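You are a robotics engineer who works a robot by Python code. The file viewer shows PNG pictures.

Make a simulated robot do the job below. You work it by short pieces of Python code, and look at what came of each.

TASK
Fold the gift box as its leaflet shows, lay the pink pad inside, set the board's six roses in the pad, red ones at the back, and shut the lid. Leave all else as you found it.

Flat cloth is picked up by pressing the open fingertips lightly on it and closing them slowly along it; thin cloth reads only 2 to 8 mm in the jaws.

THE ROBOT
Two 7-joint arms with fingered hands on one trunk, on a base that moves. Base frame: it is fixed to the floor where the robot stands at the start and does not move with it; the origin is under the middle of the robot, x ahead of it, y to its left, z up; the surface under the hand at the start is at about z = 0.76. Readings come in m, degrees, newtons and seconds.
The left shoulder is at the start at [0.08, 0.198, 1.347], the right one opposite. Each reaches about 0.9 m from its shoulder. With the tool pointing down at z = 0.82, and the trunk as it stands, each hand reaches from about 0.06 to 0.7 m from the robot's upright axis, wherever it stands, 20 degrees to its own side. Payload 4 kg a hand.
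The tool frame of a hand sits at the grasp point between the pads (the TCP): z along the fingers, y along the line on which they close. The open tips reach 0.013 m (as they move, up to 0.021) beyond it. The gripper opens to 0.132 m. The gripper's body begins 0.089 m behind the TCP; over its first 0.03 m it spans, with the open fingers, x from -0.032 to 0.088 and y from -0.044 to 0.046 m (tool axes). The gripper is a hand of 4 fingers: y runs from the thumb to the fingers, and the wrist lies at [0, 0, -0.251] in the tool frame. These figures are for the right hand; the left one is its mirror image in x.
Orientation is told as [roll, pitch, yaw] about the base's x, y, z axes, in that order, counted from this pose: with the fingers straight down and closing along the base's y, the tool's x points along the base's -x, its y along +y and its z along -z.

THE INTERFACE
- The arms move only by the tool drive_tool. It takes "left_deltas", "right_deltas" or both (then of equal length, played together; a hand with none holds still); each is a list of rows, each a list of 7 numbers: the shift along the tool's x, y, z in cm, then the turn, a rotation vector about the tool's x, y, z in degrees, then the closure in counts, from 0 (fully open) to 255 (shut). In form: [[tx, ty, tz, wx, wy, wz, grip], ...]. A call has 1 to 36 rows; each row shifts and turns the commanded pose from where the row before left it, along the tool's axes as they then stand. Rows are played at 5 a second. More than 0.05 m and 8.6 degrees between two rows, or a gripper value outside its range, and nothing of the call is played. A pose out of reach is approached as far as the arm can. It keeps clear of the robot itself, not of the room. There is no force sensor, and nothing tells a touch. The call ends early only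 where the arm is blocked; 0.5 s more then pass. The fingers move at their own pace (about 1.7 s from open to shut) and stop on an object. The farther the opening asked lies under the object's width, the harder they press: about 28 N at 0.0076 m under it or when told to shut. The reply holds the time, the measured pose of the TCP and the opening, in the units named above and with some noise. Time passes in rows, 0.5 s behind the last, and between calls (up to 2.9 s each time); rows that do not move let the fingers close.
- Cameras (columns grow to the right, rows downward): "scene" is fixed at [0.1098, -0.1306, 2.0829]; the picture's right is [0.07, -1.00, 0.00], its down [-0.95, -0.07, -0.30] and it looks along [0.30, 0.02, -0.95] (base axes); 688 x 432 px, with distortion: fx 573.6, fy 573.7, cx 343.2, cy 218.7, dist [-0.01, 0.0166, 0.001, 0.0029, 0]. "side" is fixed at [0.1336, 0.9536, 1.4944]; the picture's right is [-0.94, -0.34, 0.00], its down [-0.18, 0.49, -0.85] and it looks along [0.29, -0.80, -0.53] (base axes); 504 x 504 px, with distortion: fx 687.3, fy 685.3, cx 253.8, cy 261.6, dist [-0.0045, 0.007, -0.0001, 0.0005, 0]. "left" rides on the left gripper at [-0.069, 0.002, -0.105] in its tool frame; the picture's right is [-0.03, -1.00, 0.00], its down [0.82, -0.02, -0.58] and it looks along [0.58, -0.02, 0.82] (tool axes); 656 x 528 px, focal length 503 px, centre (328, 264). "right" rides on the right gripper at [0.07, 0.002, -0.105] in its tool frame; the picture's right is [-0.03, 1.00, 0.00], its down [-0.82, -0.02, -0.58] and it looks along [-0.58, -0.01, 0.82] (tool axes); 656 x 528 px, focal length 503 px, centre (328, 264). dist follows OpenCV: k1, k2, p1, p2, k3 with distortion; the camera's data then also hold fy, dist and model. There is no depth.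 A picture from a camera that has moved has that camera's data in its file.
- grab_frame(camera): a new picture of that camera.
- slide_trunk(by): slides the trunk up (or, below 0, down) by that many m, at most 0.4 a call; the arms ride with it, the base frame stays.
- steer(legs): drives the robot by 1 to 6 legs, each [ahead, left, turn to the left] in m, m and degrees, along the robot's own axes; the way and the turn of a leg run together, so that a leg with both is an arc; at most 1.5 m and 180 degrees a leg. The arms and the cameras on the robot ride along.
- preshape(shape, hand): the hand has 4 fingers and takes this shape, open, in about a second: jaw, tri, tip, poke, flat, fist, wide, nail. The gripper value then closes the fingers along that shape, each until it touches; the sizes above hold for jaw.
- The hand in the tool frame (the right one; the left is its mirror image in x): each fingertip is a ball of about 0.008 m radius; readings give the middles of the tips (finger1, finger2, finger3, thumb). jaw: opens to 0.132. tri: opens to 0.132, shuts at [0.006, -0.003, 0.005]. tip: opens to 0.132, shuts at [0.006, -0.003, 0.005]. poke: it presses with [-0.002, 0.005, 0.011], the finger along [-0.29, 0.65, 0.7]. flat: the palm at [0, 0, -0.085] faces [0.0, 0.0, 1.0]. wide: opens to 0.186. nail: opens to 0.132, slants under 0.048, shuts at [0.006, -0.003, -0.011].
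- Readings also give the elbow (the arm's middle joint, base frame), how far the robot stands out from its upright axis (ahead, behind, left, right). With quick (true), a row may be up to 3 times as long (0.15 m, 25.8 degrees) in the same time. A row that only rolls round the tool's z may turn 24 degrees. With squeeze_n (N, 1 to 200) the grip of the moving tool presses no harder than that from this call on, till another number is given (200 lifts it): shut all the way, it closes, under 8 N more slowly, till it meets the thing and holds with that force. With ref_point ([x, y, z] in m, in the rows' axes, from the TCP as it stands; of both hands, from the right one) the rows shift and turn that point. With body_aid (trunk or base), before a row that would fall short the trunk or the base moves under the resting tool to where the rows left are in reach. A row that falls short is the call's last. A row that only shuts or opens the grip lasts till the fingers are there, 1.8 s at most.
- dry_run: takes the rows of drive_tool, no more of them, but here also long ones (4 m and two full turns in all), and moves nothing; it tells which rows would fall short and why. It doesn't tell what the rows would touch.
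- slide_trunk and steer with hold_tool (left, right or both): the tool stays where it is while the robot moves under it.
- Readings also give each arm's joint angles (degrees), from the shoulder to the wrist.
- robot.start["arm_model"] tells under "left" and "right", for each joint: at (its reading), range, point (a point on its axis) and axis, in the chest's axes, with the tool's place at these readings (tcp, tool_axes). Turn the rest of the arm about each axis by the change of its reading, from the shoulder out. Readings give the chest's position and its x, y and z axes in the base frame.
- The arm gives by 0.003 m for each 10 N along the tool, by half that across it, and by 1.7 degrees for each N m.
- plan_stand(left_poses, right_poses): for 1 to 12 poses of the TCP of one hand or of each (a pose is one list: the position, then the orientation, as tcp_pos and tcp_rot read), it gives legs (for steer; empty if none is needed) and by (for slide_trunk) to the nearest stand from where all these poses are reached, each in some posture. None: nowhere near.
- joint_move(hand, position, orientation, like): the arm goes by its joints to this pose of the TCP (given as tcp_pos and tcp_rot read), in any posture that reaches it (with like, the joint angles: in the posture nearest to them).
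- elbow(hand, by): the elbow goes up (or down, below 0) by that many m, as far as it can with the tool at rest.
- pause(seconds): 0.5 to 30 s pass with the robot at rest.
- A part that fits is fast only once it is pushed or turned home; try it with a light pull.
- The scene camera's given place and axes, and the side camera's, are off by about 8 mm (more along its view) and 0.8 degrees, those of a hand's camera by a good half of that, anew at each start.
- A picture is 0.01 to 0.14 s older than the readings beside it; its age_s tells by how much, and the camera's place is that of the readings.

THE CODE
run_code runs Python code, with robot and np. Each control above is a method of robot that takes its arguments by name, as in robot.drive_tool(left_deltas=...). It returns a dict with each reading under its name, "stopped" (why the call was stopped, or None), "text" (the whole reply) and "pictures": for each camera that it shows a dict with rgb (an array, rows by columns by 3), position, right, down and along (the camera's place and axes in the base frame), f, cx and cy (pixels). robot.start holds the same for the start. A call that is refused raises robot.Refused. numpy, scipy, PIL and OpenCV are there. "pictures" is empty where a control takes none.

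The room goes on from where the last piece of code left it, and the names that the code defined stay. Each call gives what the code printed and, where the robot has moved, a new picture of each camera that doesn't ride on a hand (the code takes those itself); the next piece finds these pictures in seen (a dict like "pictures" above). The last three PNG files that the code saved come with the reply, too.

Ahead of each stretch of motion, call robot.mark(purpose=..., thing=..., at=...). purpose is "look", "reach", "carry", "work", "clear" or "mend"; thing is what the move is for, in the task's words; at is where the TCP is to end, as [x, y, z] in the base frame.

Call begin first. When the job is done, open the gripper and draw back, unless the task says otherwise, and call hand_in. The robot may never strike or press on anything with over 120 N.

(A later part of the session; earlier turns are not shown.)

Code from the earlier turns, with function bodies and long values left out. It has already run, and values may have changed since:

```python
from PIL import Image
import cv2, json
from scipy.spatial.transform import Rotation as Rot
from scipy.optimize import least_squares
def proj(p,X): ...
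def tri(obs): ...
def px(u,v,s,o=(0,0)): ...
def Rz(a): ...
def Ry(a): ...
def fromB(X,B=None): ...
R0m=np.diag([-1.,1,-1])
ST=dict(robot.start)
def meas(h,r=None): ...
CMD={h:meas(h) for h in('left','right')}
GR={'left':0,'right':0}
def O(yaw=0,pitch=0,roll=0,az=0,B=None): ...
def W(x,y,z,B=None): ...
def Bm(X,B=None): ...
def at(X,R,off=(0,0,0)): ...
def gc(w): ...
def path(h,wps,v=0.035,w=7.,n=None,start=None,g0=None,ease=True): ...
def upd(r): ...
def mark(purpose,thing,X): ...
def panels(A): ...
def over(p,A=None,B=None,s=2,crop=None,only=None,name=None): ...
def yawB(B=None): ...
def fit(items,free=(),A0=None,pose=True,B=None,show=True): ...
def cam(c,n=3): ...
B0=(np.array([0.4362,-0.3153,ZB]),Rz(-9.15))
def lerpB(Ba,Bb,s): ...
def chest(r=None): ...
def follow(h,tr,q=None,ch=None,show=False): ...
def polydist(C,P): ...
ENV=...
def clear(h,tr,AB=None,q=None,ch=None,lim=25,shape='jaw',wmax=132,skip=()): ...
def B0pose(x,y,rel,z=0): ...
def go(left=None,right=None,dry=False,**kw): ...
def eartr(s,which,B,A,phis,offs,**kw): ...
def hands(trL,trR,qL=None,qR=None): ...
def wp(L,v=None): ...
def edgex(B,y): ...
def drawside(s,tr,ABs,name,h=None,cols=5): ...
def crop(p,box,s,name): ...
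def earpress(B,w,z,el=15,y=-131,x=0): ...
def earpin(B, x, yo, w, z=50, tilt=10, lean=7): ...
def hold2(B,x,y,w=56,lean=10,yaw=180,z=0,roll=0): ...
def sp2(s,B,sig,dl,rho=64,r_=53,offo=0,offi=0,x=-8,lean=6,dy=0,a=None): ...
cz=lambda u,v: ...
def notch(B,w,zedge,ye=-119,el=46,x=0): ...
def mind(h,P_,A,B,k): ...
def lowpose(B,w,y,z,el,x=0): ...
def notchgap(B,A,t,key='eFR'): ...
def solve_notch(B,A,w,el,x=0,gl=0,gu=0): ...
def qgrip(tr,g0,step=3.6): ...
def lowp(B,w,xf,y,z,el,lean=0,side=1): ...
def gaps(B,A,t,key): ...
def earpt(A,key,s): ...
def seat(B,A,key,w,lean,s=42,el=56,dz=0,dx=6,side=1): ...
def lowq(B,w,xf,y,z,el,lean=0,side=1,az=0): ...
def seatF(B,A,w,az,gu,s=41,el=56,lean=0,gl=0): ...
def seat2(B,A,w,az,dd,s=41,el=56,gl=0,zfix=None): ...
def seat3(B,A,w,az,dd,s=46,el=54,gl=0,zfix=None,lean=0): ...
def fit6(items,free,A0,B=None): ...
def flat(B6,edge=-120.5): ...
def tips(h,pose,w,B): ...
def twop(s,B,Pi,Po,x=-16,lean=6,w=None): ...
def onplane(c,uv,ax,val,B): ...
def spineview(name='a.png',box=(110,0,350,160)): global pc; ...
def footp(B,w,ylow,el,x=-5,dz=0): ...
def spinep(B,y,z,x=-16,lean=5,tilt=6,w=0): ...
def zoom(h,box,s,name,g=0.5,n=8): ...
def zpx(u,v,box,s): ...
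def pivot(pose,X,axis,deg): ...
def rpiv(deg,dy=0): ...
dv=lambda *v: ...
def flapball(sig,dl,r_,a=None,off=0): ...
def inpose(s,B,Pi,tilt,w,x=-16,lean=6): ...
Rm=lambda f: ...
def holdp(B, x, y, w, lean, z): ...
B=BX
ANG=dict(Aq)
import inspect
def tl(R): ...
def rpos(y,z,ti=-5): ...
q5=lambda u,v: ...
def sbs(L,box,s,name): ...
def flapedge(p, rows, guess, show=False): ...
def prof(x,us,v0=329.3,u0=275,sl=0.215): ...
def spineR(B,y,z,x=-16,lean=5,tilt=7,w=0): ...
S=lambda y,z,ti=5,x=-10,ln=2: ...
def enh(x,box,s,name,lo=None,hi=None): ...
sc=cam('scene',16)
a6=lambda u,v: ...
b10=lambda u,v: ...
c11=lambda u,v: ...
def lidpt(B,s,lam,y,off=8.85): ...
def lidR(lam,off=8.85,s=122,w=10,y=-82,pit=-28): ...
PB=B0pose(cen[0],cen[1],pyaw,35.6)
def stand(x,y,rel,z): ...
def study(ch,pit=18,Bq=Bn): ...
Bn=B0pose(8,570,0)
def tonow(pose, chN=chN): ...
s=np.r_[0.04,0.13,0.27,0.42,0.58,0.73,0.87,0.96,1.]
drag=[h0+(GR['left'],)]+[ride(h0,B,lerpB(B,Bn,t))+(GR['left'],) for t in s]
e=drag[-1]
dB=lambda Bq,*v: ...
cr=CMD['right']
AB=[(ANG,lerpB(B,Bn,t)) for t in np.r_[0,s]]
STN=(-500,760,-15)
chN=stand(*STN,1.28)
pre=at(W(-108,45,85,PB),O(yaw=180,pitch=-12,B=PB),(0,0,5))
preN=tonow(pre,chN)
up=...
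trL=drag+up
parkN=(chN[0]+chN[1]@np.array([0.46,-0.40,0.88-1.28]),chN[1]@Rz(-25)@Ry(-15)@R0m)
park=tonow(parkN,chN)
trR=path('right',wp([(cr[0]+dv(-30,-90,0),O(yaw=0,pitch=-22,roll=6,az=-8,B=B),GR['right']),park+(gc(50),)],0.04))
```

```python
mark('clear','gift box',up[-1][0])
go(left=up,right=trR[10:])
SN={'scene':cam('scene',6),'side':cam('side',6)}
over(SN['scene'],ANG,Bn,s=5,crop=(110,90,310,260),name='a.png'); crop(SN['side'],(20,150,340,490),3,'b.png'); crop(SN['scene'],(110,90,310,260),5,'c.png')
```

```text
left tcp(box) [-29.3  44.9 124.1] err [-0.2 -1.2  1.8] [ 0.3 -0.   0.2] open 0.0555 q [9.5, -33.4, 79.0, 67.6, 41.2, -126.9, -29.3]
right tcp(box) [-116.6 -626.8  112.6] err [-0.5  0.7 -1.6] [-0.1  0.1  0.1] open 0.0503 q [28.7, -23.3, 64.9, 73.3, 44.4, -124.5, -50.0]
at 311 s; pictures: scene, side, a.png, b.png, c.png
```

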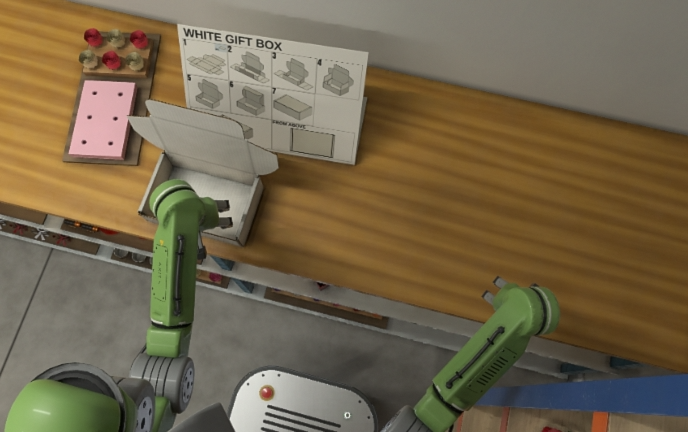

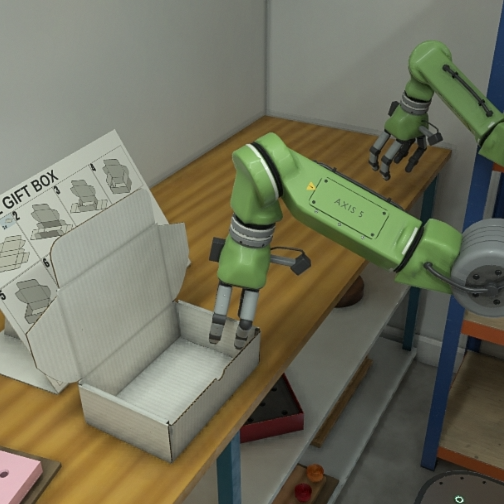

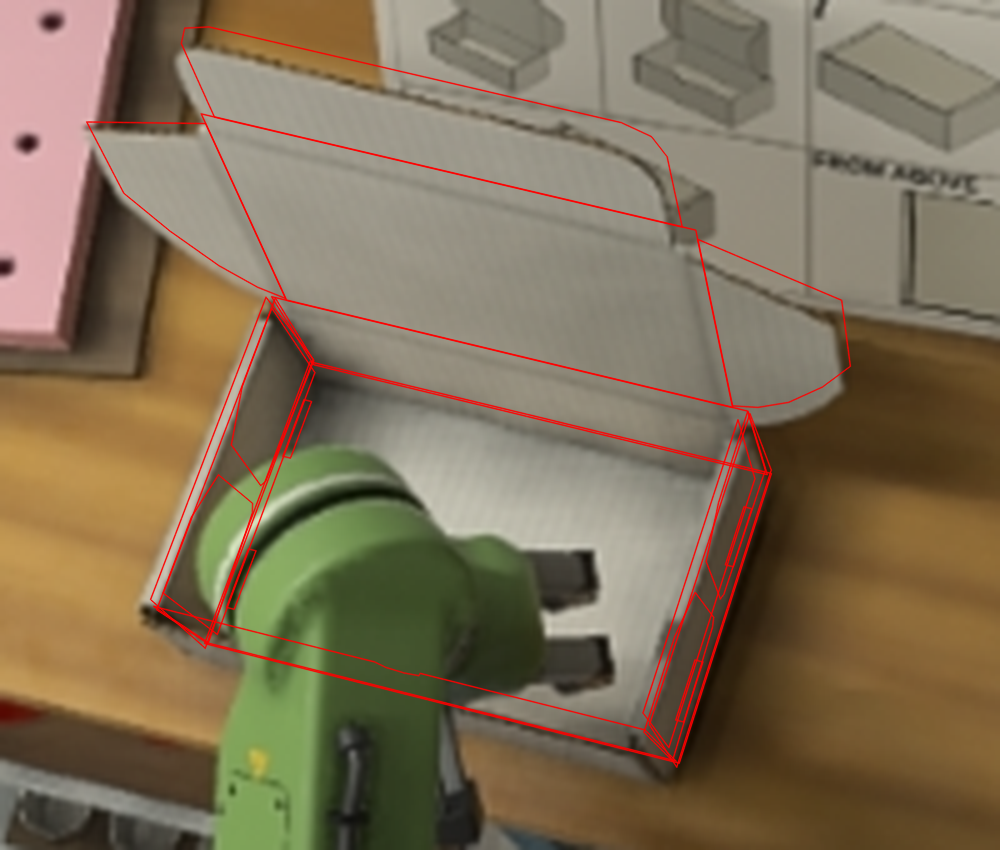

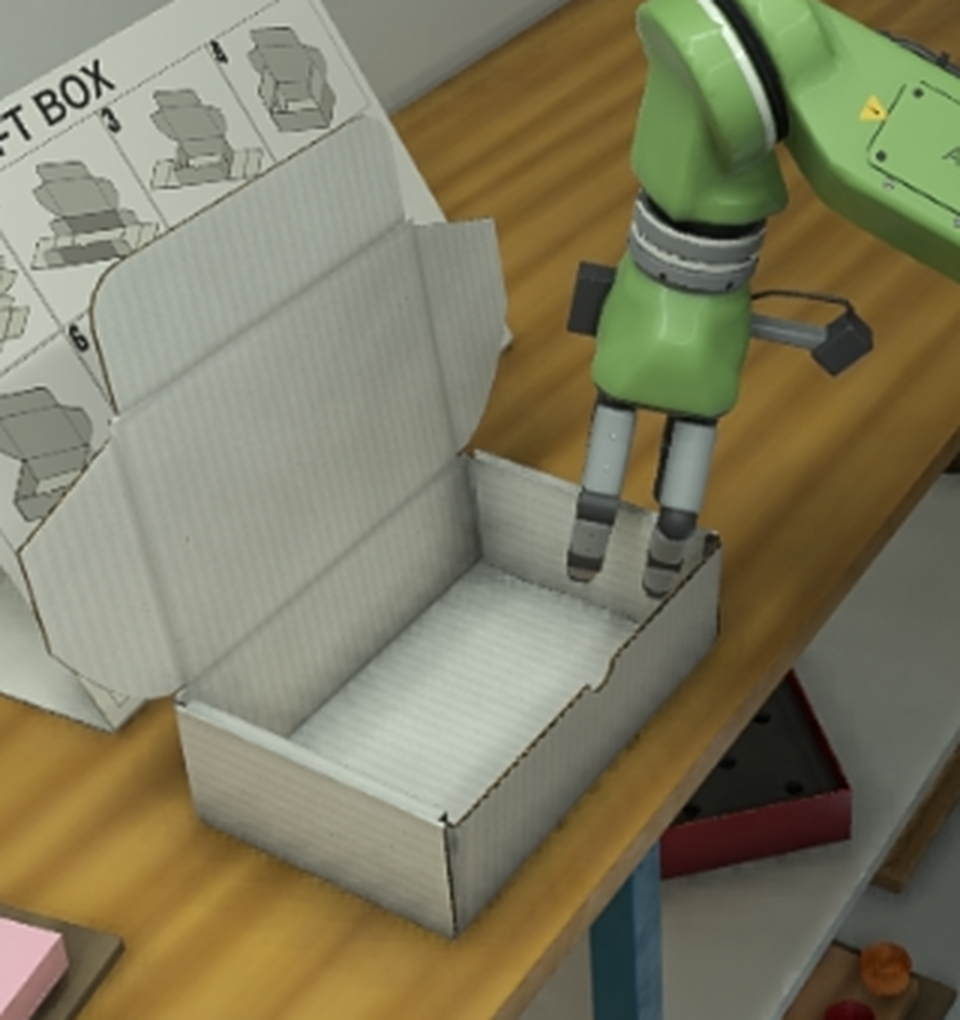

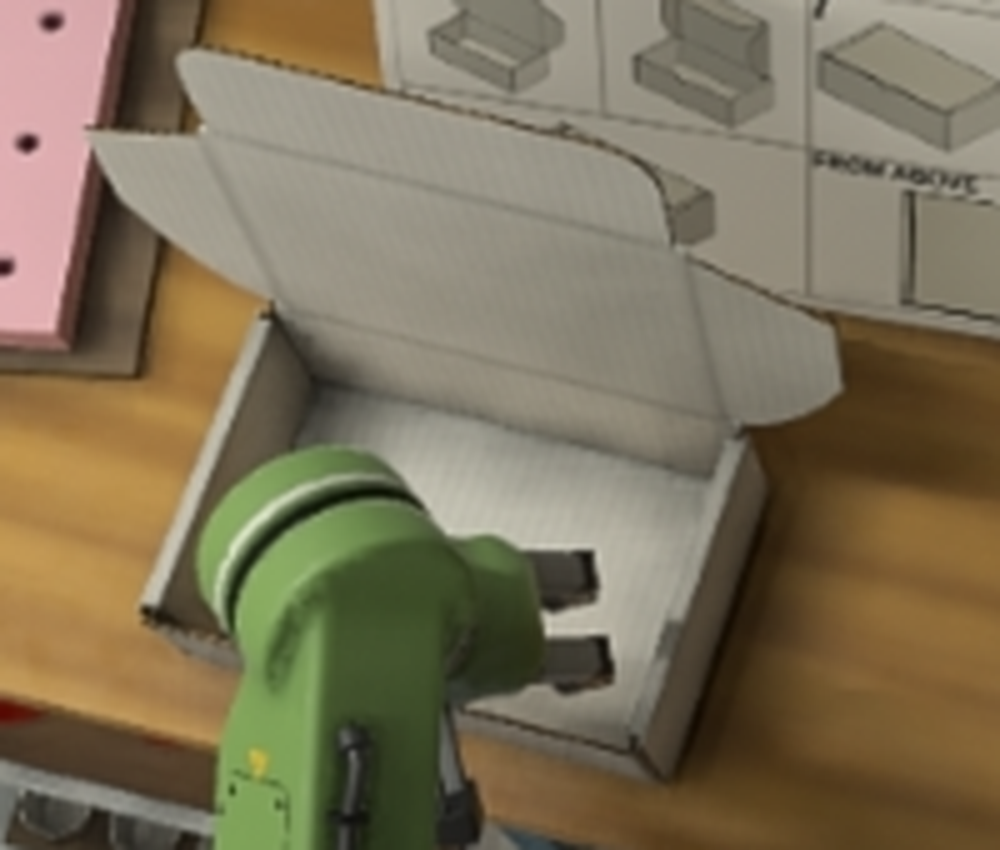

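```python
cs=lambda u,v:(SN['scene'],px(u,v,5,(110,90))); ds=lambda u,v:(SN['side'],px(u,v,3,(20,150)))
it=[ds(452,936)+('sL',0),ds(198,815)+('sL',1),ds(178,700)+('sL',2),ds(444,822)+('sL',3),ds(452,826)+('F',2),ds(719,545)+('F',8),ds(717,632)+('F',0),ds(474,452)+('sR',2),ds(113,425)+('lid',2),ds(20,552)+('dL',5),ds(492,220)+('dR',5),ds(250,178)+('tuck',(4,5)),
cs(145,606)+('sL',3),cs(265,316)+('sL',2),cs(748,437)+('sR',2),cs(668,778)+('sR',0),cs(768,485)+('sR',1),cs(87,130)+('dL',5),cs(836,325)+('dR',5),cs(202,130)+('lid',2),cs(687,255)+('lid',3),cs(400,97)+('tuck',(4,5)),cs(550,730)+('F',(7,8)),cs(500,365)+('K',(2,3))]
B,A=fit(it,['F','K','lid','tuck','dL','dR'],ANG,B=Bn); BX=B; ANG.update(A)
over(SN['scene'],ANG,B,s=5,crop=(110,90,310,260),name='a.png'); over(SN['side'],ANG,B,s=3,crop=(20,150,340,490),name='b.png')
print(ST['robot x, y, heading'],chest()[0],Bm(chest()[0],B0))
```

```text
pose [0.5273 0.2483 0.7624] -10.3 in B0 [3.000e-01 5.709e+02 0.000e+00] {'F': np.float64(84.5), 'K': np.float64(86.7), 'lid': np.float64(-3.7), 'tuck': np.float64(-1.0), 'dL': np.float64(-2.6), 'dR': np.float64(-0.8)} res [1.1 0.7 0.9 0.6 1.3 2.3 4.  0.8 0.7 0.7 1.2 0.4 0.9 1.8 1.1 1.6 0.8 0.3
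 0.2 1.1 0.4 0.4 0.  0.2]
[-0.0593, 0.0071, -9.1] [-0.0565  0.009   1.2775] [-538.   241.8  515.1]
at 311 s; pictures: a.png, b.png
```

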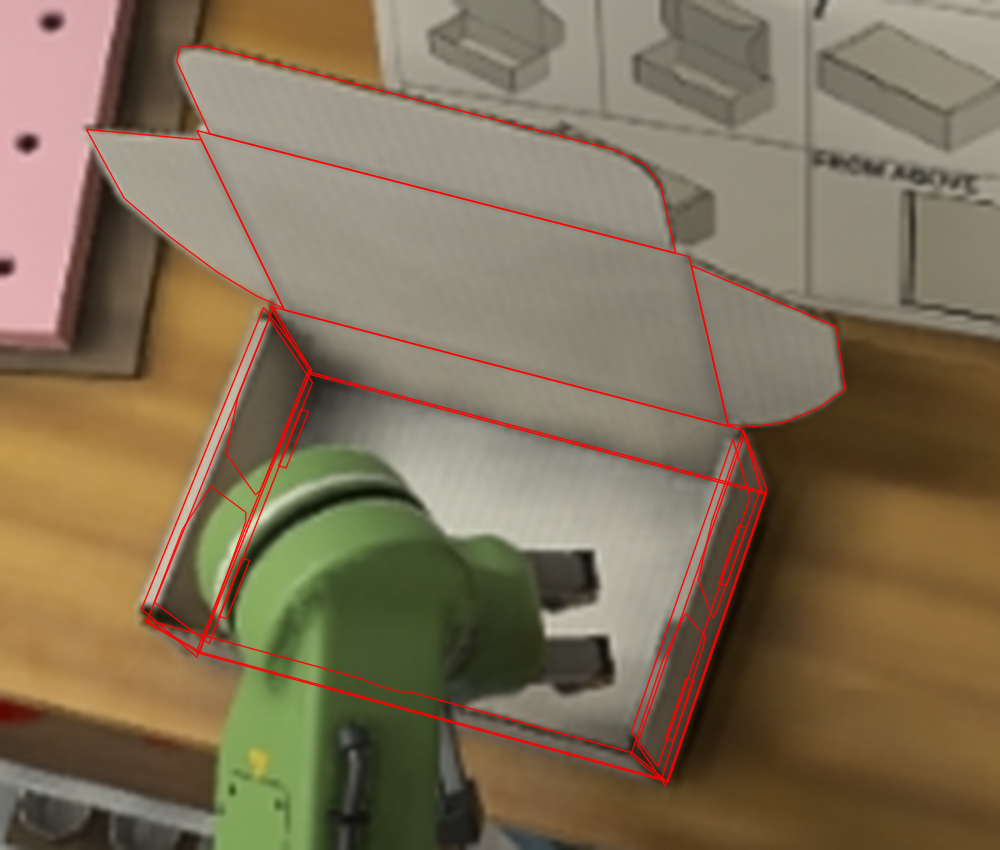

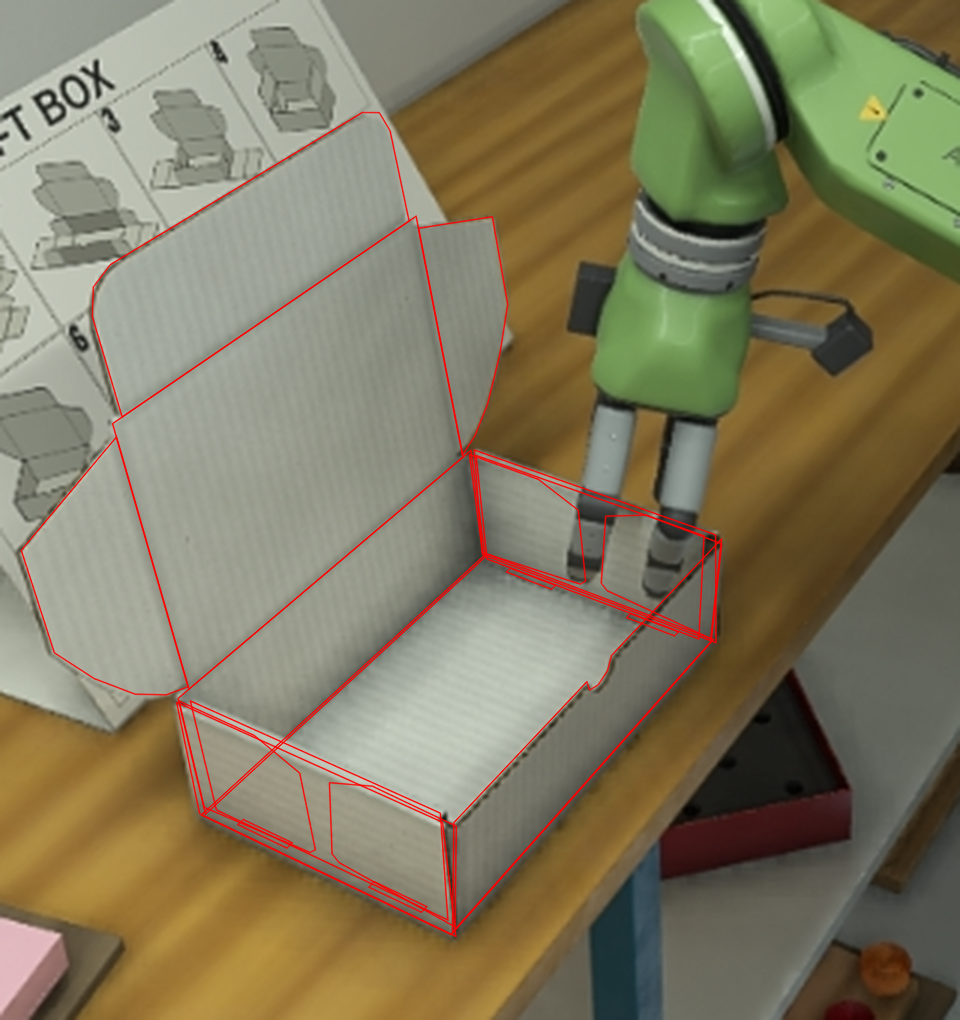

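```python
import types
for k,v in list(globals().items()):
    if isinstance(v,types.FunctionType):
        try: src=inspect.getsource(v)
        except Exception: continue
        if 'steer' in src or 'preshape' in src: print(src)
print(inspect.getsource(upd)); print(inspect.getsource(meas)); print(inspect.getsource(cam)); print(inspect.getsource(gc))
crop(cam('scene',3),(0,200,344,432),3,'a.png')
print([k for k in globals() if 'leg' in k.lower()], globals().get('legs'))
```

```text
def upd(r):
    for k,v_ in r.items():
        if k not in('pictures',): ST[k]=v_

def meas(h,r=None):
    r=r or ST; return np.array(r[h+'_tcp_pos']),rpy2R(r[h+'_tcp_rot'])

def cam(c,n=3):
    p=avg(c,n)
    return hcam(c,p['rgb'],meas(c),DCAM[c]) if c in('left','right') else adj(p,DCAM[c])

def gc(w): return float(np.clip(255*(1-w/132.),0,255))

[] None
at 311 s; pictures: a.png
```

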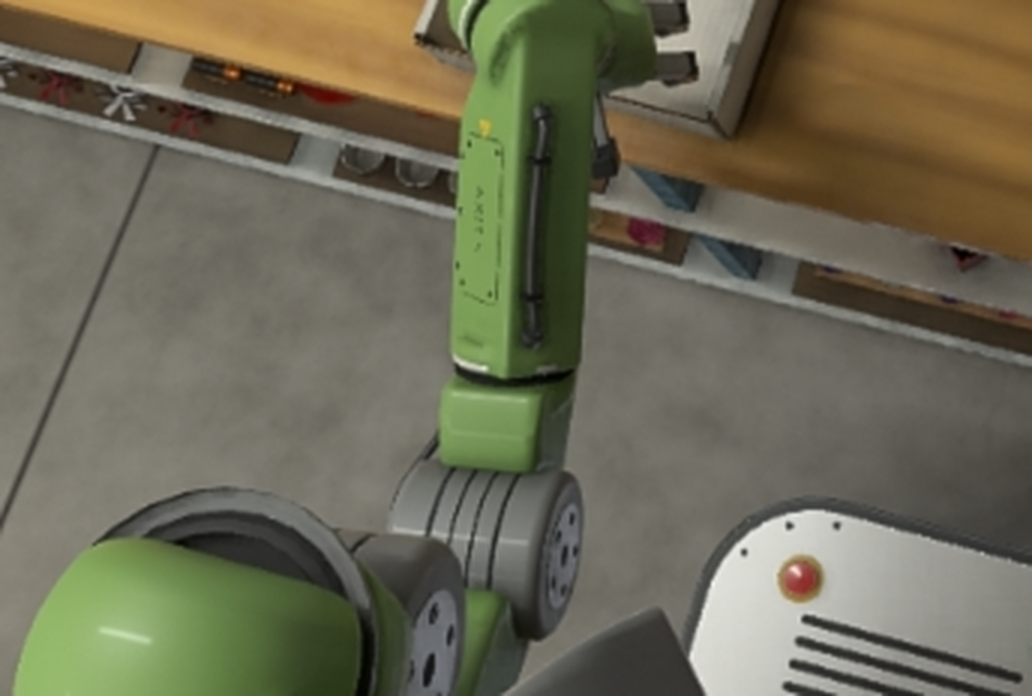

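```python
def drive(x,y,rel,**kw):
    x0,y0,h0=ST['robot x, y, heading']; b=B0pose(x,y,rel); th=np.radians(yawB(b)-h0); d_=Rz(-h0)[:2,:2]@(b[0][:2]-[x0,y0]); v=Rz(-np.degrees(th)/2)[:2,:2]@d_/np.sinc(th/2/np.pi)
    r=robot.steer(legs=[[float(v[0]),float(v[1]),float(np.degrees(th))]],**kw); upd(r)
    for h in CMD: CMD[h]=meas(h)
    x1,y1,h1=ST['robot x, y, heading']; print('leg',v.round(3),'stopped',r['stopped'],'now B0',Bm(np.array([x1,y1,0]),B0)[:2],round(h1+9.15,1)); return r
mark('reach','pink pad',pre[0])
drive(*STN); print(Bm(CMD['left'][0],PB))
p=cam('left',4); crop(p,(0,0,656,528),1.5,'a.png')
```

```text
leg [-0.028  0.523] stopped None now B0 [-496.7  760.6] -15.0
[-108.    46.1   88.9]
at 315 s; pictures: scene, side, a.png
```

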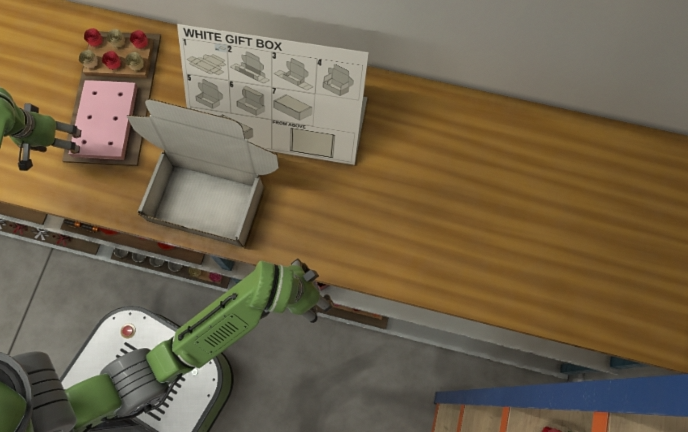

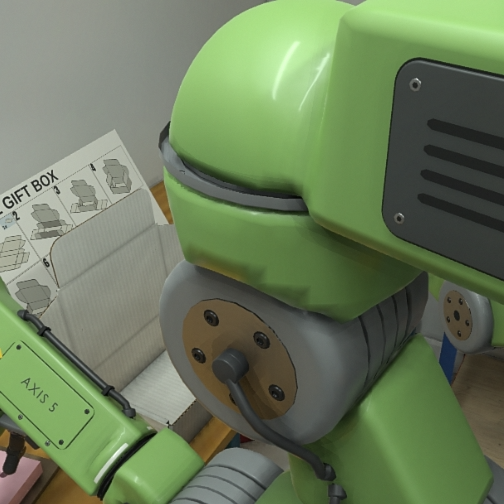

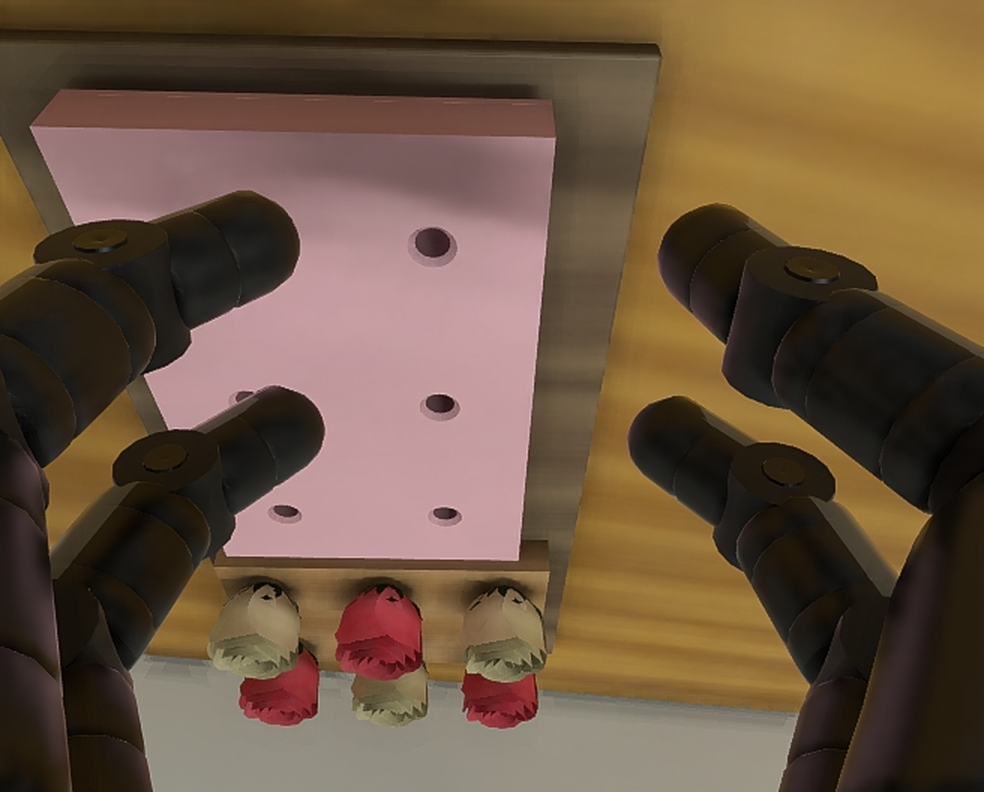

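```python
p=cam('left',10); pPad=p; l15=lambda u,v:px(u,v,1.5)
prs={'NR':((30,126),(398,850)),'NL':((556,138),(82,833)),'FL':((519,559),(178,392)),'FR':((226,555),(482,407)),'hNL':((433,246),(174,762)),'hML':((440,406),(206,611)),'hFL':((445,515),(237,468)),'hFR':((285,513),(391,475))}
for k,(u1,u2) in prs.items():
    X,res=tri([(p,l15(*u1)),(sc,a6(*u2))]); print(k,Bm(X,PB),res,onplane(p,l15(*u1),2,0,PB).round(1))
for uv in [(61,89),(552,100)]: print(onplane(p,l15(*uv),0,-102,PB).round(1))
for uv in [(408,246),(457,246),(415,243),(450,243)]: print(onplane(p,l15(*uv),2,0,PB).round(1),end=' ')
im=Image.fromarray(p['rgb'][355:495,125:385]).resize((1040,560),Image.LANCZOS).rotate(180); im.save('a.png')
crop(p,(255,135,325,195),12,'b.png'); crop(p,(0,10,460,110),2,'c.png')
```

```text
NR [-102.   -65.5    0.5] [array([-0.4, -1.4]), array([-0. , -0.2])] [-101.2  -65.9    0. ]
NL [-102.4   64.3    2.2] [array([-0.1, -0.8]), array([-0. , -0.1])] [-100.9   64.6    0. ]
FL [102.   65.2   0. ] [array([0.4, 0.4]), array([0.1, 0.1])] [101.6  64.9   0. ]
FR [101.8 -65.6  -0.2] [array([0.1, 0.1]), array([0., 0.])] [101.4 -65.5   0. ]
hNL [-69.2  32.7   2.2] [array([-0.2, -0.4]), array([-0. , -0.1])] [-67.4  32.6   0. ]
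hML [-0.4 32.9  0.9] [array([0.5, 0.7]), array([0.1, 0.1])] [ 0.1 32.6  0. ]
hFL [67.  32.9  0.5] [array([0.3, 0.3]), array([0.1, 0.1])] [67.4 32.7  0. ]
hFR [ 67.1 -33.    0.6] [array([0.2, 0.3]), array([0.1, 0.1])] [ 67.6 -33.3   0. ]
[-102.   -65.1  -18.4]
[-102.    64.5  -18.1]
[-67.2  25.6   0. ] [-67.6  39.4   0. ] [-68.3  27.6   0. ] [-68.5  37.4   0. ]
at 315 s; pictures: a.png, b.png, c.png
```

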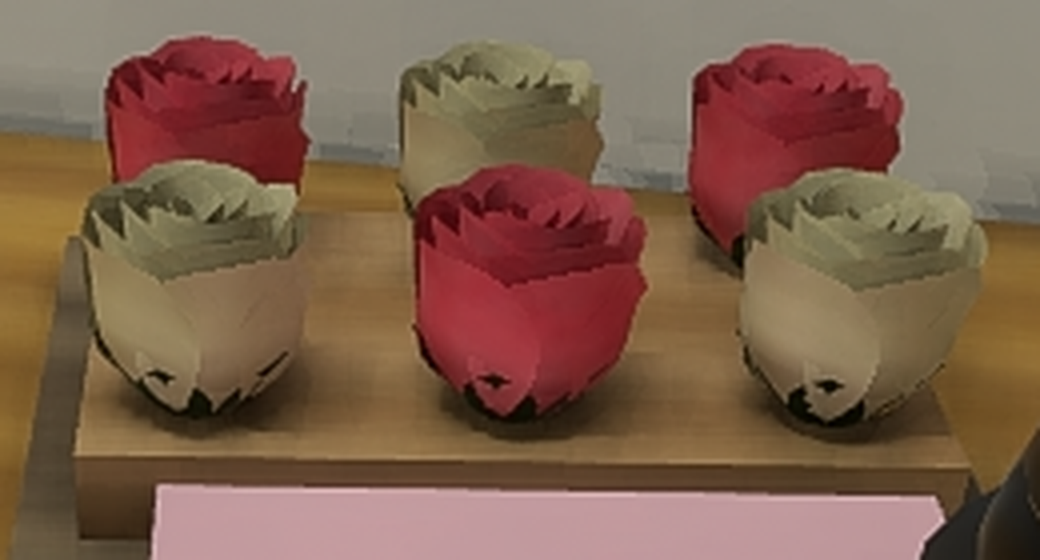

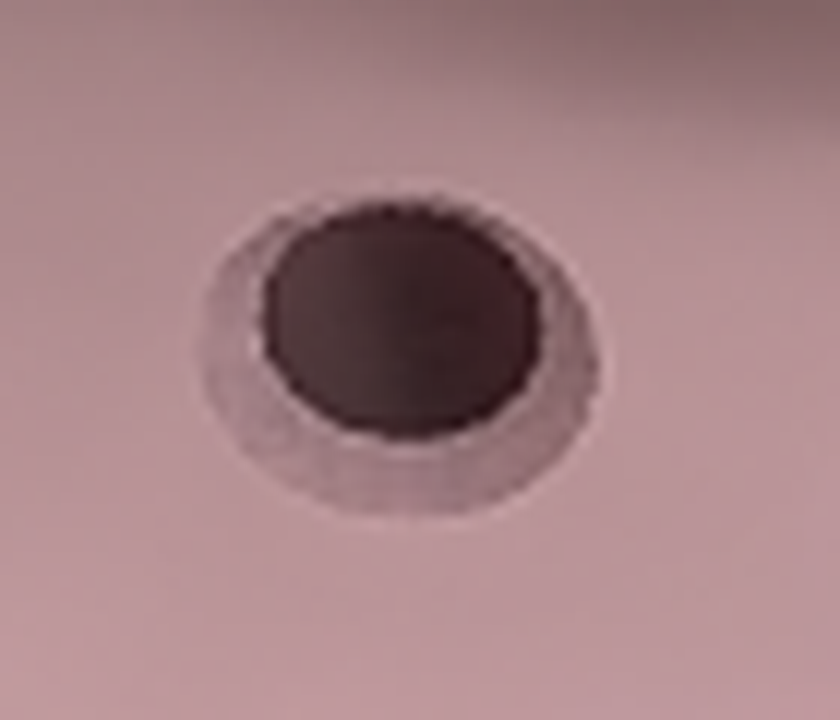

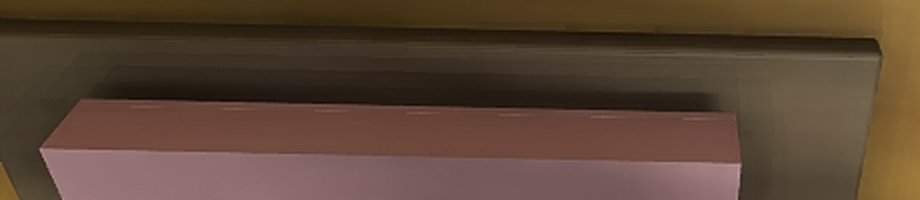

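```python
PB=[W(0,-0.3,0.4,PB),PB[1]]
gw=lambda w:255*(1-w/186.)
Rg=O(yaw=180,pitch=-12,B=PB); Gp=at(W(-74,0,-8.5,PB),Rg,(0,0,5))
mark('reach','pink pad',Gp[0])
r=robot.preshape(shape='wide',hand='left'); upd(r); GR['left']=0.; print(ST['left_opening'],ST['left_fingertips'])
tr=path('left',wp([(Gp[0]+dB(PB,-12,6,45),Rg,gw(160)),Gp+(gw(150),)],0.03))
print(len(tr)); follow('left',tr,show=True); r=go(left=tr,dry=True)
```

```text
0.1573 [[-0.0183, 0.102, -0.0122], [0.0176, 0.1012, -0.0114], [0.0186, -0.1012, -0.0114], [-0.0181, -0.0983, -0.0106]]
6
left maxerr 0.0 at 3 margins [ 99.  35.  18.  55. 124.  38. 138.] end [   4.  -18.   61.   57.   30. -108.  -34.] maxstep 4.0
dry 6 every row is in reach
left fingertips at the last pose, as now bent (base frame): [[0.628, 0.43, 0.802], [0.663, 0.431, 0.81], [0.656, 0.635, 0.809], [0.621, 0.633, 0.803]]
at 316 s; pictures: scene, side
```

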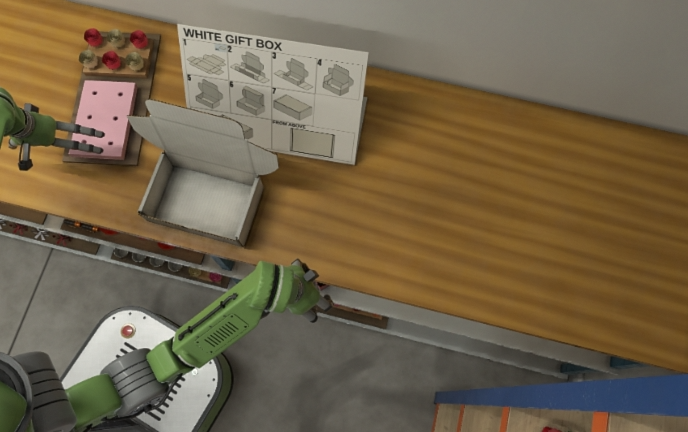

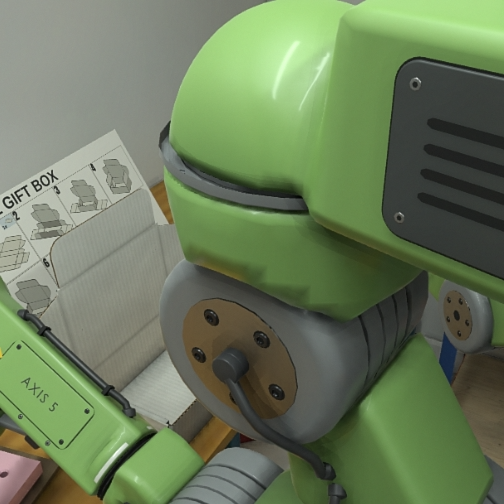

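```python
go(left=tr)
def ftips(h,Bq): 
    p_,R_=meas(h); return np.array([Bm(p_+R_@np.array(t),Bq) for t in ST[h+'_fingertips']])
print(ST['left_fingertips']); print(ftips('left',PB), Bm(meas('left')[0],PB),Bm(Gp[0],PB))
p=cam('left',4); crop(p,(0,0,656,528),1.5,'a.png'); pPad2=p
crop(cam('scene',3),(20,70,160,190),7,'b.png')
```

```text
left tcp(box) [ 63.9 300.1  32.6] err [ 0.4 -0.1  0.2] [ 0.2 -0.4 -0.1] open 0.1477 q [4.5, -19.0, 61.9, 56.4, 29.2, -106.5, -34.7]
[[-0.0179, 0.083, 0.0001], [0.018, 0.0827, 0.0001], [0.0179, -0.0819, 0.0012], [-0.018, -0.0834, 0.0001]]
[[-92.3 -83.2  -7.5]
 [-57.3 -82.9   0.2]
 [-56.8  81.7  -0.6]
 [-92.1  83.2  -7.2]] [-74.7  -0.2  -3.4] [-75.    0.   -3.6]
at 318 s; pictures: scene, side, a.png, b.png
```

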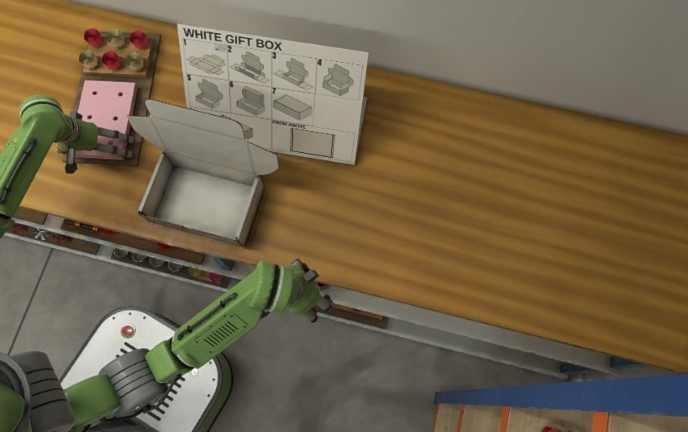

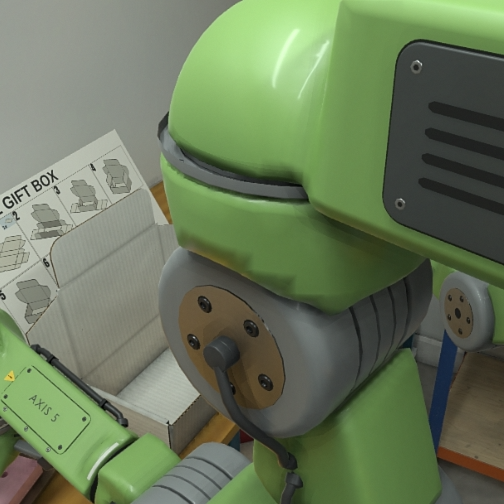

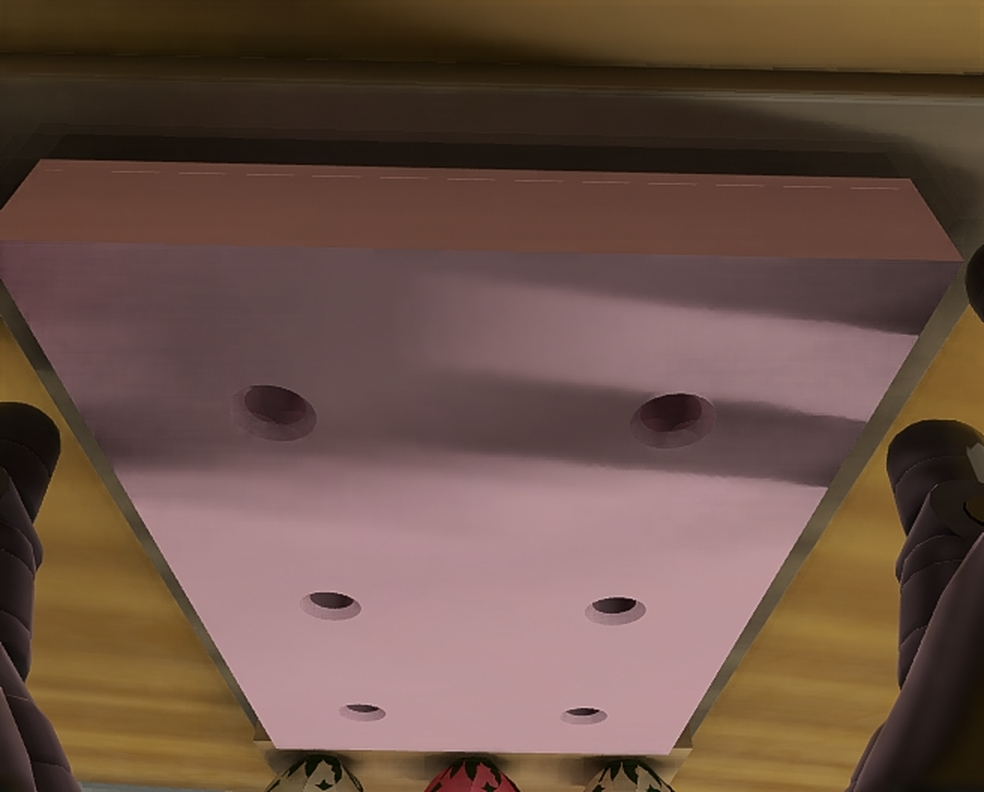

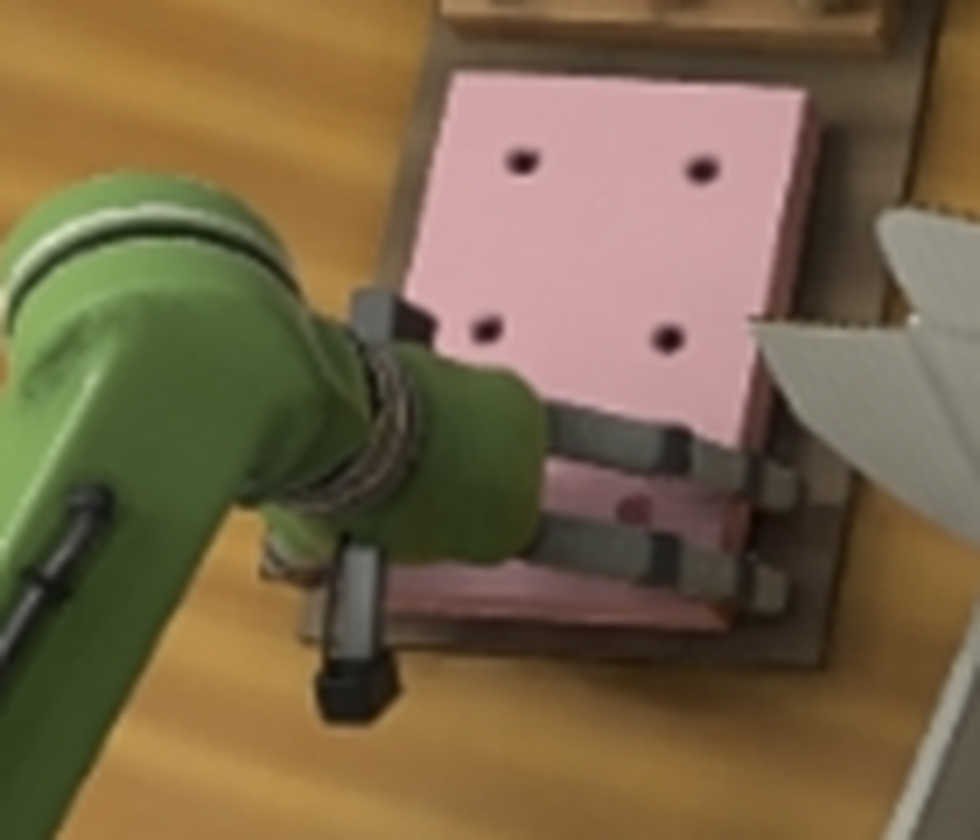

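```python
for uv in [(964,261),(668,754),(278,749),(273,412),(672,419),(331,606),(615,611)]: print(onplane(p,l15(*uv),2,0,PB).round(1),end=' ')
print()
c0=CMD['left']
go(left=[c0+(gw(116),)],squeeze_n=12)
print(ST['left_fingertips']); print(ftips('left',PB))
p=cam('left',4); crop(p,(0,0,656,528),1.5,'a.png')
```

```text
[-100.8   65.8    0. ] [106.8  65.6   0. ] [107.4 -66.3   0. ] [-66.7 -34.2   0. ] [-66.9  32.8   0. ] [  2.9 -34.1   0. ] [ 3.1 33.   0. ] 
left tcp(box) [ 63.9 300.4  31.2] err [ 0.4  0.2 -1.2] [ 0.1 -0.4 -0.1] open 0.1258 q [4.5, -19.0, 62.0, 56.5, 29.3, -106.5, -34.7]
[[-0.0188, 0.0688, 0.0063], [0.0181, 0.0687, 0.0057], [0.018, -0.0718, 0.0056], [-0.0177, -0.0741, 0.0047]]
[[-91.8 -68.7 -15. ]
 [-55.8 -68.6  -6.5]
 [-55.6  71.9  -6.4]
 [-90.7  74.2 -13.2]]
at 320 s; pictures: scene, side, a.png
```

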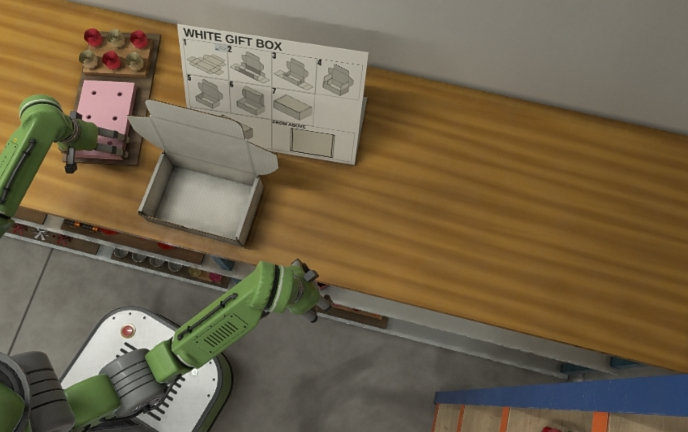

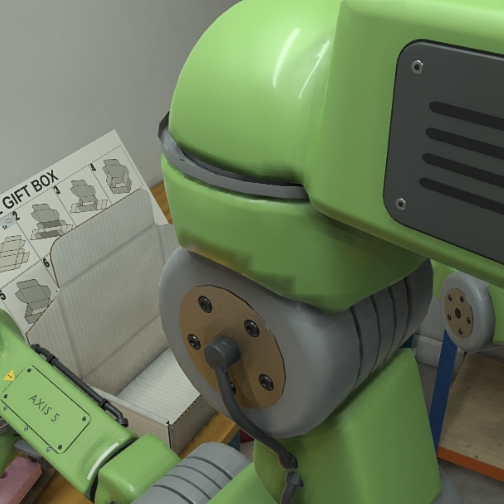

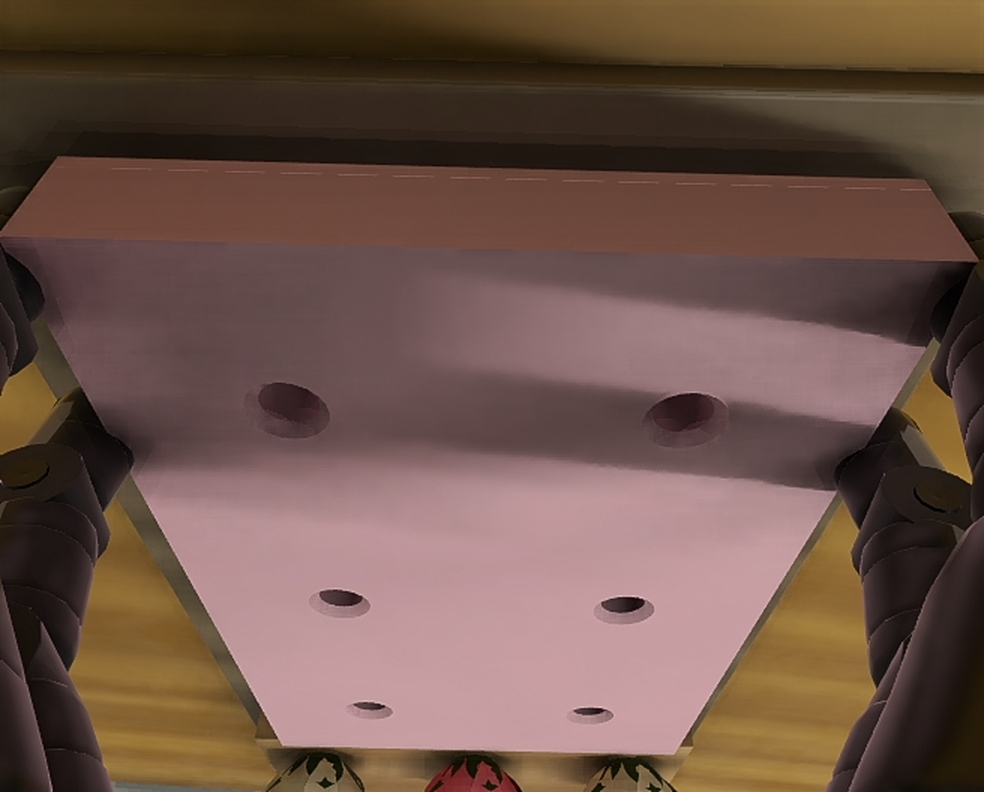

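```python
HOL=[(-67.5,-33),(-67.5,33),(0,-33),(0,33),(67.5,-33),(67.5,33)]
def pnp(items,B_,dof6=True):
    def un(x): return [B_[0]+B_[1]@x[:3]/1000,B_[1]@Rot.from_rotvec(np.radians(x[3:])).as_matrix()]
    f=lambda x:np.ravel([proj(c_,W(*X,un(x)))-uv for c_,uv,X in items])
    if dof6: s_=least_squares(f,np.zeros(6)); x=s_.x
    else: g=lambda y:np.array([y[0],y[1],0,0,0,y[2]]); s_=least_squares(lambda y:f(g(y)),np.zeros(3)); x=g(s_.x)
    print('pnp',x.round(1),'res',np.linalg.norm(s_.fun.reshape(-1,2),axis=1).round(1)); return un(x)
it=[(p,l15(*uv),h+(0,)) for uv,h in zip([(286,409),(686,419),(339,603),(624,610),(369,711),(590,716)],HOL)]+[(p,l15(978,261),(-101.5,65.25,0)),(p,l15(2,236),(-101.5,-65.25,0)),(p,l15(674,754),(101.5,65.25,0)),(p,l15(282,745),(101.5,-65.25,0)),(p,l15(57,155),(-101.5,-65.25,-19)),(p,l15(927,179),(-101.5,65.25,-19))]
P1=pnp(it,PB); P2=pnp(it,PB,False)
it0=[(pPad2,l15(*uv),h+(0,)) for uv,h in zip([(273,412),(672,419),(331,606),(615,611),(362,713),(583,716)],HOL)]+[(pPad2,l15(964,261),(-101.5,65.25,0)),(pPad2,l15(668,754),(101.5,65.25,0)),(pPad2,l15(278,749),(101.5,-65.25,0)),(pPad2,l15(41,158),(-101.5,-65.25,-19)),(pPad2,l15(910,178),(-101.5,65.25,-19))]
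P0=pnp(it0,PB)
```

```text
pnp [-0.3  1.8 -0.5  0.3 -0.3 -0.1] res [1.6 0.7 0.8 0.6 0.7 0.6 1.3 2.5 0.9 0.7 2.1 2.1]
pnp [-0.6  1.9  0.   0.   0.  -0.3] res [2.4 1.6 0.7 0.4 0.7 1.  3.8 4.4 0.6 1.6 3.7 2.8]
pnp [-0.5 -0.5  1.4  0.2 -0.3  0. ] res [0.9 0.5 1.1 0.7 0.6 0.4 2.  1.5 2.1 1.7 2. ]
at 320 s; pictures: none, as the robot has not moved
```

```python
pm,Rm=meas('left'); TP=(Rm.T@(P1[0]-pm),Rm.T@P1[1])
def hand4pad(P): R=P[1]@TP[1].T; return (P[0]-R@TP[0],R)
def pad4hand(t): return [t[0]+t[1]@TP[0],t[1]@TP[1]]
def padin(phi,zf,x=-2.5,ytop=106.2,Bq=None):
    Bq=Bq or B; R=Bq[1]@Rz(90)@Ry(phi); X=W(x,ytop-19*np.sin(np.radians(phi)),zf,Bq); return [X-R@np.array([101.5,0,-19])/1000,R]
g=GR['left']; CMD['left']=(pm,CMD['left'][1])
c0=CMD['left']; hov=hand4pad(padin(5,90,x=-5))
w1=(c0[0]+dB(PB,-4,0,35),c0[1]); w2=(W(15,835,125,B0),Rz(22)@c0[1]); w3=(W(-28,700,135,B0),Rz(58)@c0[1])
tr=path('left',wp([w1+(g,),w2+(g,),w3+(g,),hov+(g,)],0.035),w=6)
def padclear(tr,lim=30):
    G=np.array([(x,y,z) for x in np.linspace(-101.5,101.5,21) for y in (-65.25,0,65.25) for z in (0,-19)]); best={}
    obs={k:fromB(P/1000,B) for k,P in panels(ANG).items() if not k.startswith('slot')}; obs.update(ENV)
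    for i,t in enumerate(tr):
        P=pad4hand(t); C=P[0]+G@P[1].T/1000
        for k,Q_ in obs.items():
            m=polydist(C,Q_).min()*1000
            if m<lim and m<best.get(k,(99,))[0]: best[k]=(round(m,1),i)
    print('  pad',best)
print(len(tr)); Q=clear('left',tr,(ANG,B),lim=25,shape='wide',wmax=127/(1-g/255)); padclear(tr); print(Q[::3].round(0)); print(hands(tr,[CMD['right']+(GR['right'],)]))
dn=path('left',wp([hand4pad(padin(a_,z_,x=x_))+(g,) for a_,z_,x_ in [(13,55,-3.5),(21,20,-2.5),(26.3,0.3,-2.5)]],0.02),w=4,start=hov,g0=g)
clear('left',dn,(ANG,B),q=Q[-1],lim=25,shape='wide',wmax=127/(1-g/255)); padclear(dn); print(len(dn),tips('left',dn[-1],127,B))
r=go(left=tr+dn,dry=True)
```

```text
18
left maxerr 0.0 at 16 margins [ 70.  36.  15.  15. 118.  18.  80.] end [ -37.   41.   35.   17.   37. -122.   92.] maxstep 13.0
   {'lid/tip': (8, 17), 'lid/fing': (9, 17), 'dR/fing': (19, 17), 'dR/tip': (20, 17)}
  pad {'dL': (np.float64(21.7), 16), 'lid': (np.float64(21.0), 17), 'sL': (np.float64(20.5), 16), 'bL': (np.float64(21.0), 17), 'F': (np.float64(20.9), 17), 'K': (np.float64(25.5), 17), 'eFL': (np.float64(23.3), 17), 'eKL': (np.float64(23.6), 17), 'dR': (np.float64(26.7), 17)}
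[[   4.  -19.   64.   56.   31. -110.  -33.]
 [  -1.  -28.   78.   59.   35. -124.  -10.]
 [ -11.  -30.   80.   61.   39. -136.   26.]
 [ -22.  -21.   80.   51.   45. -146.   62.]
 [ -29.   -4.   75.   34.   45. -143.   82.]
 [ -35.   24.   53.   20.   41. -131.   92.]]
(145, 17, 'cam', 'fing')
left maxerr 0.0 at 2 margins [ 71.  79.  45.  16. 118.  43.  81.] end [ -29.   13.   50.   37.   46. -110.   79.] maxstep 5.0
   {'lid/tip': (2, 6), 'lid/fing': (3, 6), 'K/tip': (7, 6), 'F/tip': (8, 6), 'dR/fing': (19, 0), 'dR/tip': (20, 0)}
  pad {'F': (np.float64(7.5), 6), 'K': (np.float64(12.5), 6), 'lid': (np.float64(16.6), 4), 'eFL': (np.float64(11.5), 3), 'eKL': (np.float64(11.5), 6), 'sL': (np.float64(13.8), 6), 'bL': (np.float64(9.4), 6), 'dL': (np.float64(18.9), 2), 'dR': (np.float64(25.8), 2), 'floor': (np.float64(0.3), 6), 'table': (np.float64(1.9), 6)}
7 [[71.0, -37.0, 83.0], [71.0, -72.0, 92.0], [-72.0, -37.0, 82.0], [-72.0, -72.0, 91.0]]
dry 25 every row is in reach
left fingertips at the last pose, as now bent (base frame): [[0.582, 0.166, 0.854], [0.589, 0.2, 0.845], [0.45, 0.225, 0.845], [0.442, 0.191, 0.855]]
at 320 s; pictures: scene, side
```

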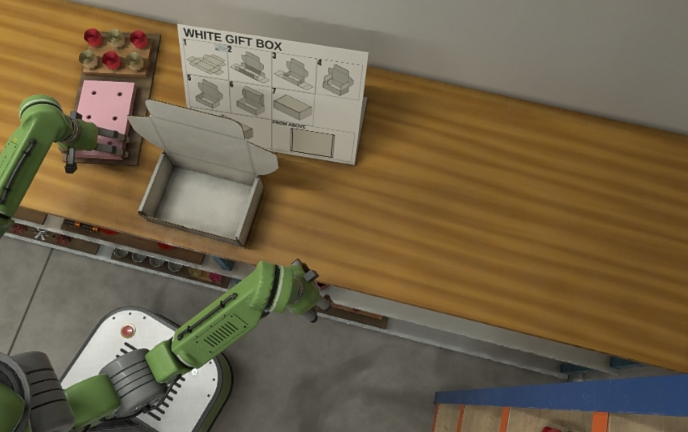

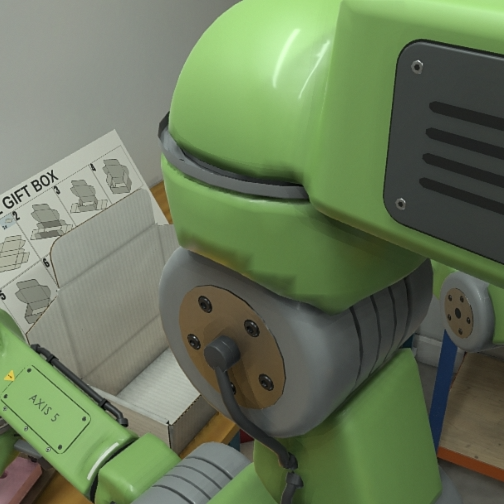

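```python
mark('carry','pink pad',dn[-1][0])
go(left=tr[:3])
p=cam('left',3); im=np.array(Image.fromarray(p['rgb']).resize((984,792),Image.LANCZOS))
def drawpad(im,c_,P,s,o=(0,0)):
    for X in [(x,y,0) for x,y in HOL]+[(a_*101.5,b_*65.25,z) for a_ in(1,-1) for b_ in(1,-1) for z in(0,-19)]:
        uv=(proj(c_,W(*X,P))-o+0.5)*s-0.5; cv2.circle(im,(int(uv[0]),int(uv[1])),3,(0,255,255),1)
    return im
Image.fromarray(drawpad(im,p,pad4hand(meas('left')),1.5)).save('a.png')
crop(cam('scene',3),(20,20,180,190),5,'b.png')
```

```text
left tcp(box) [ 48.6 292.4  97. ] err [ 2.5 -0.3  2.7] [-0.1 -0.1  0.1] open 0.1258 q [2.4, -25.3, 73.6, 59.3, 34.8, -119.3, -22.2]
at 321 s; pictures: scene, side, a.png, b.png
```

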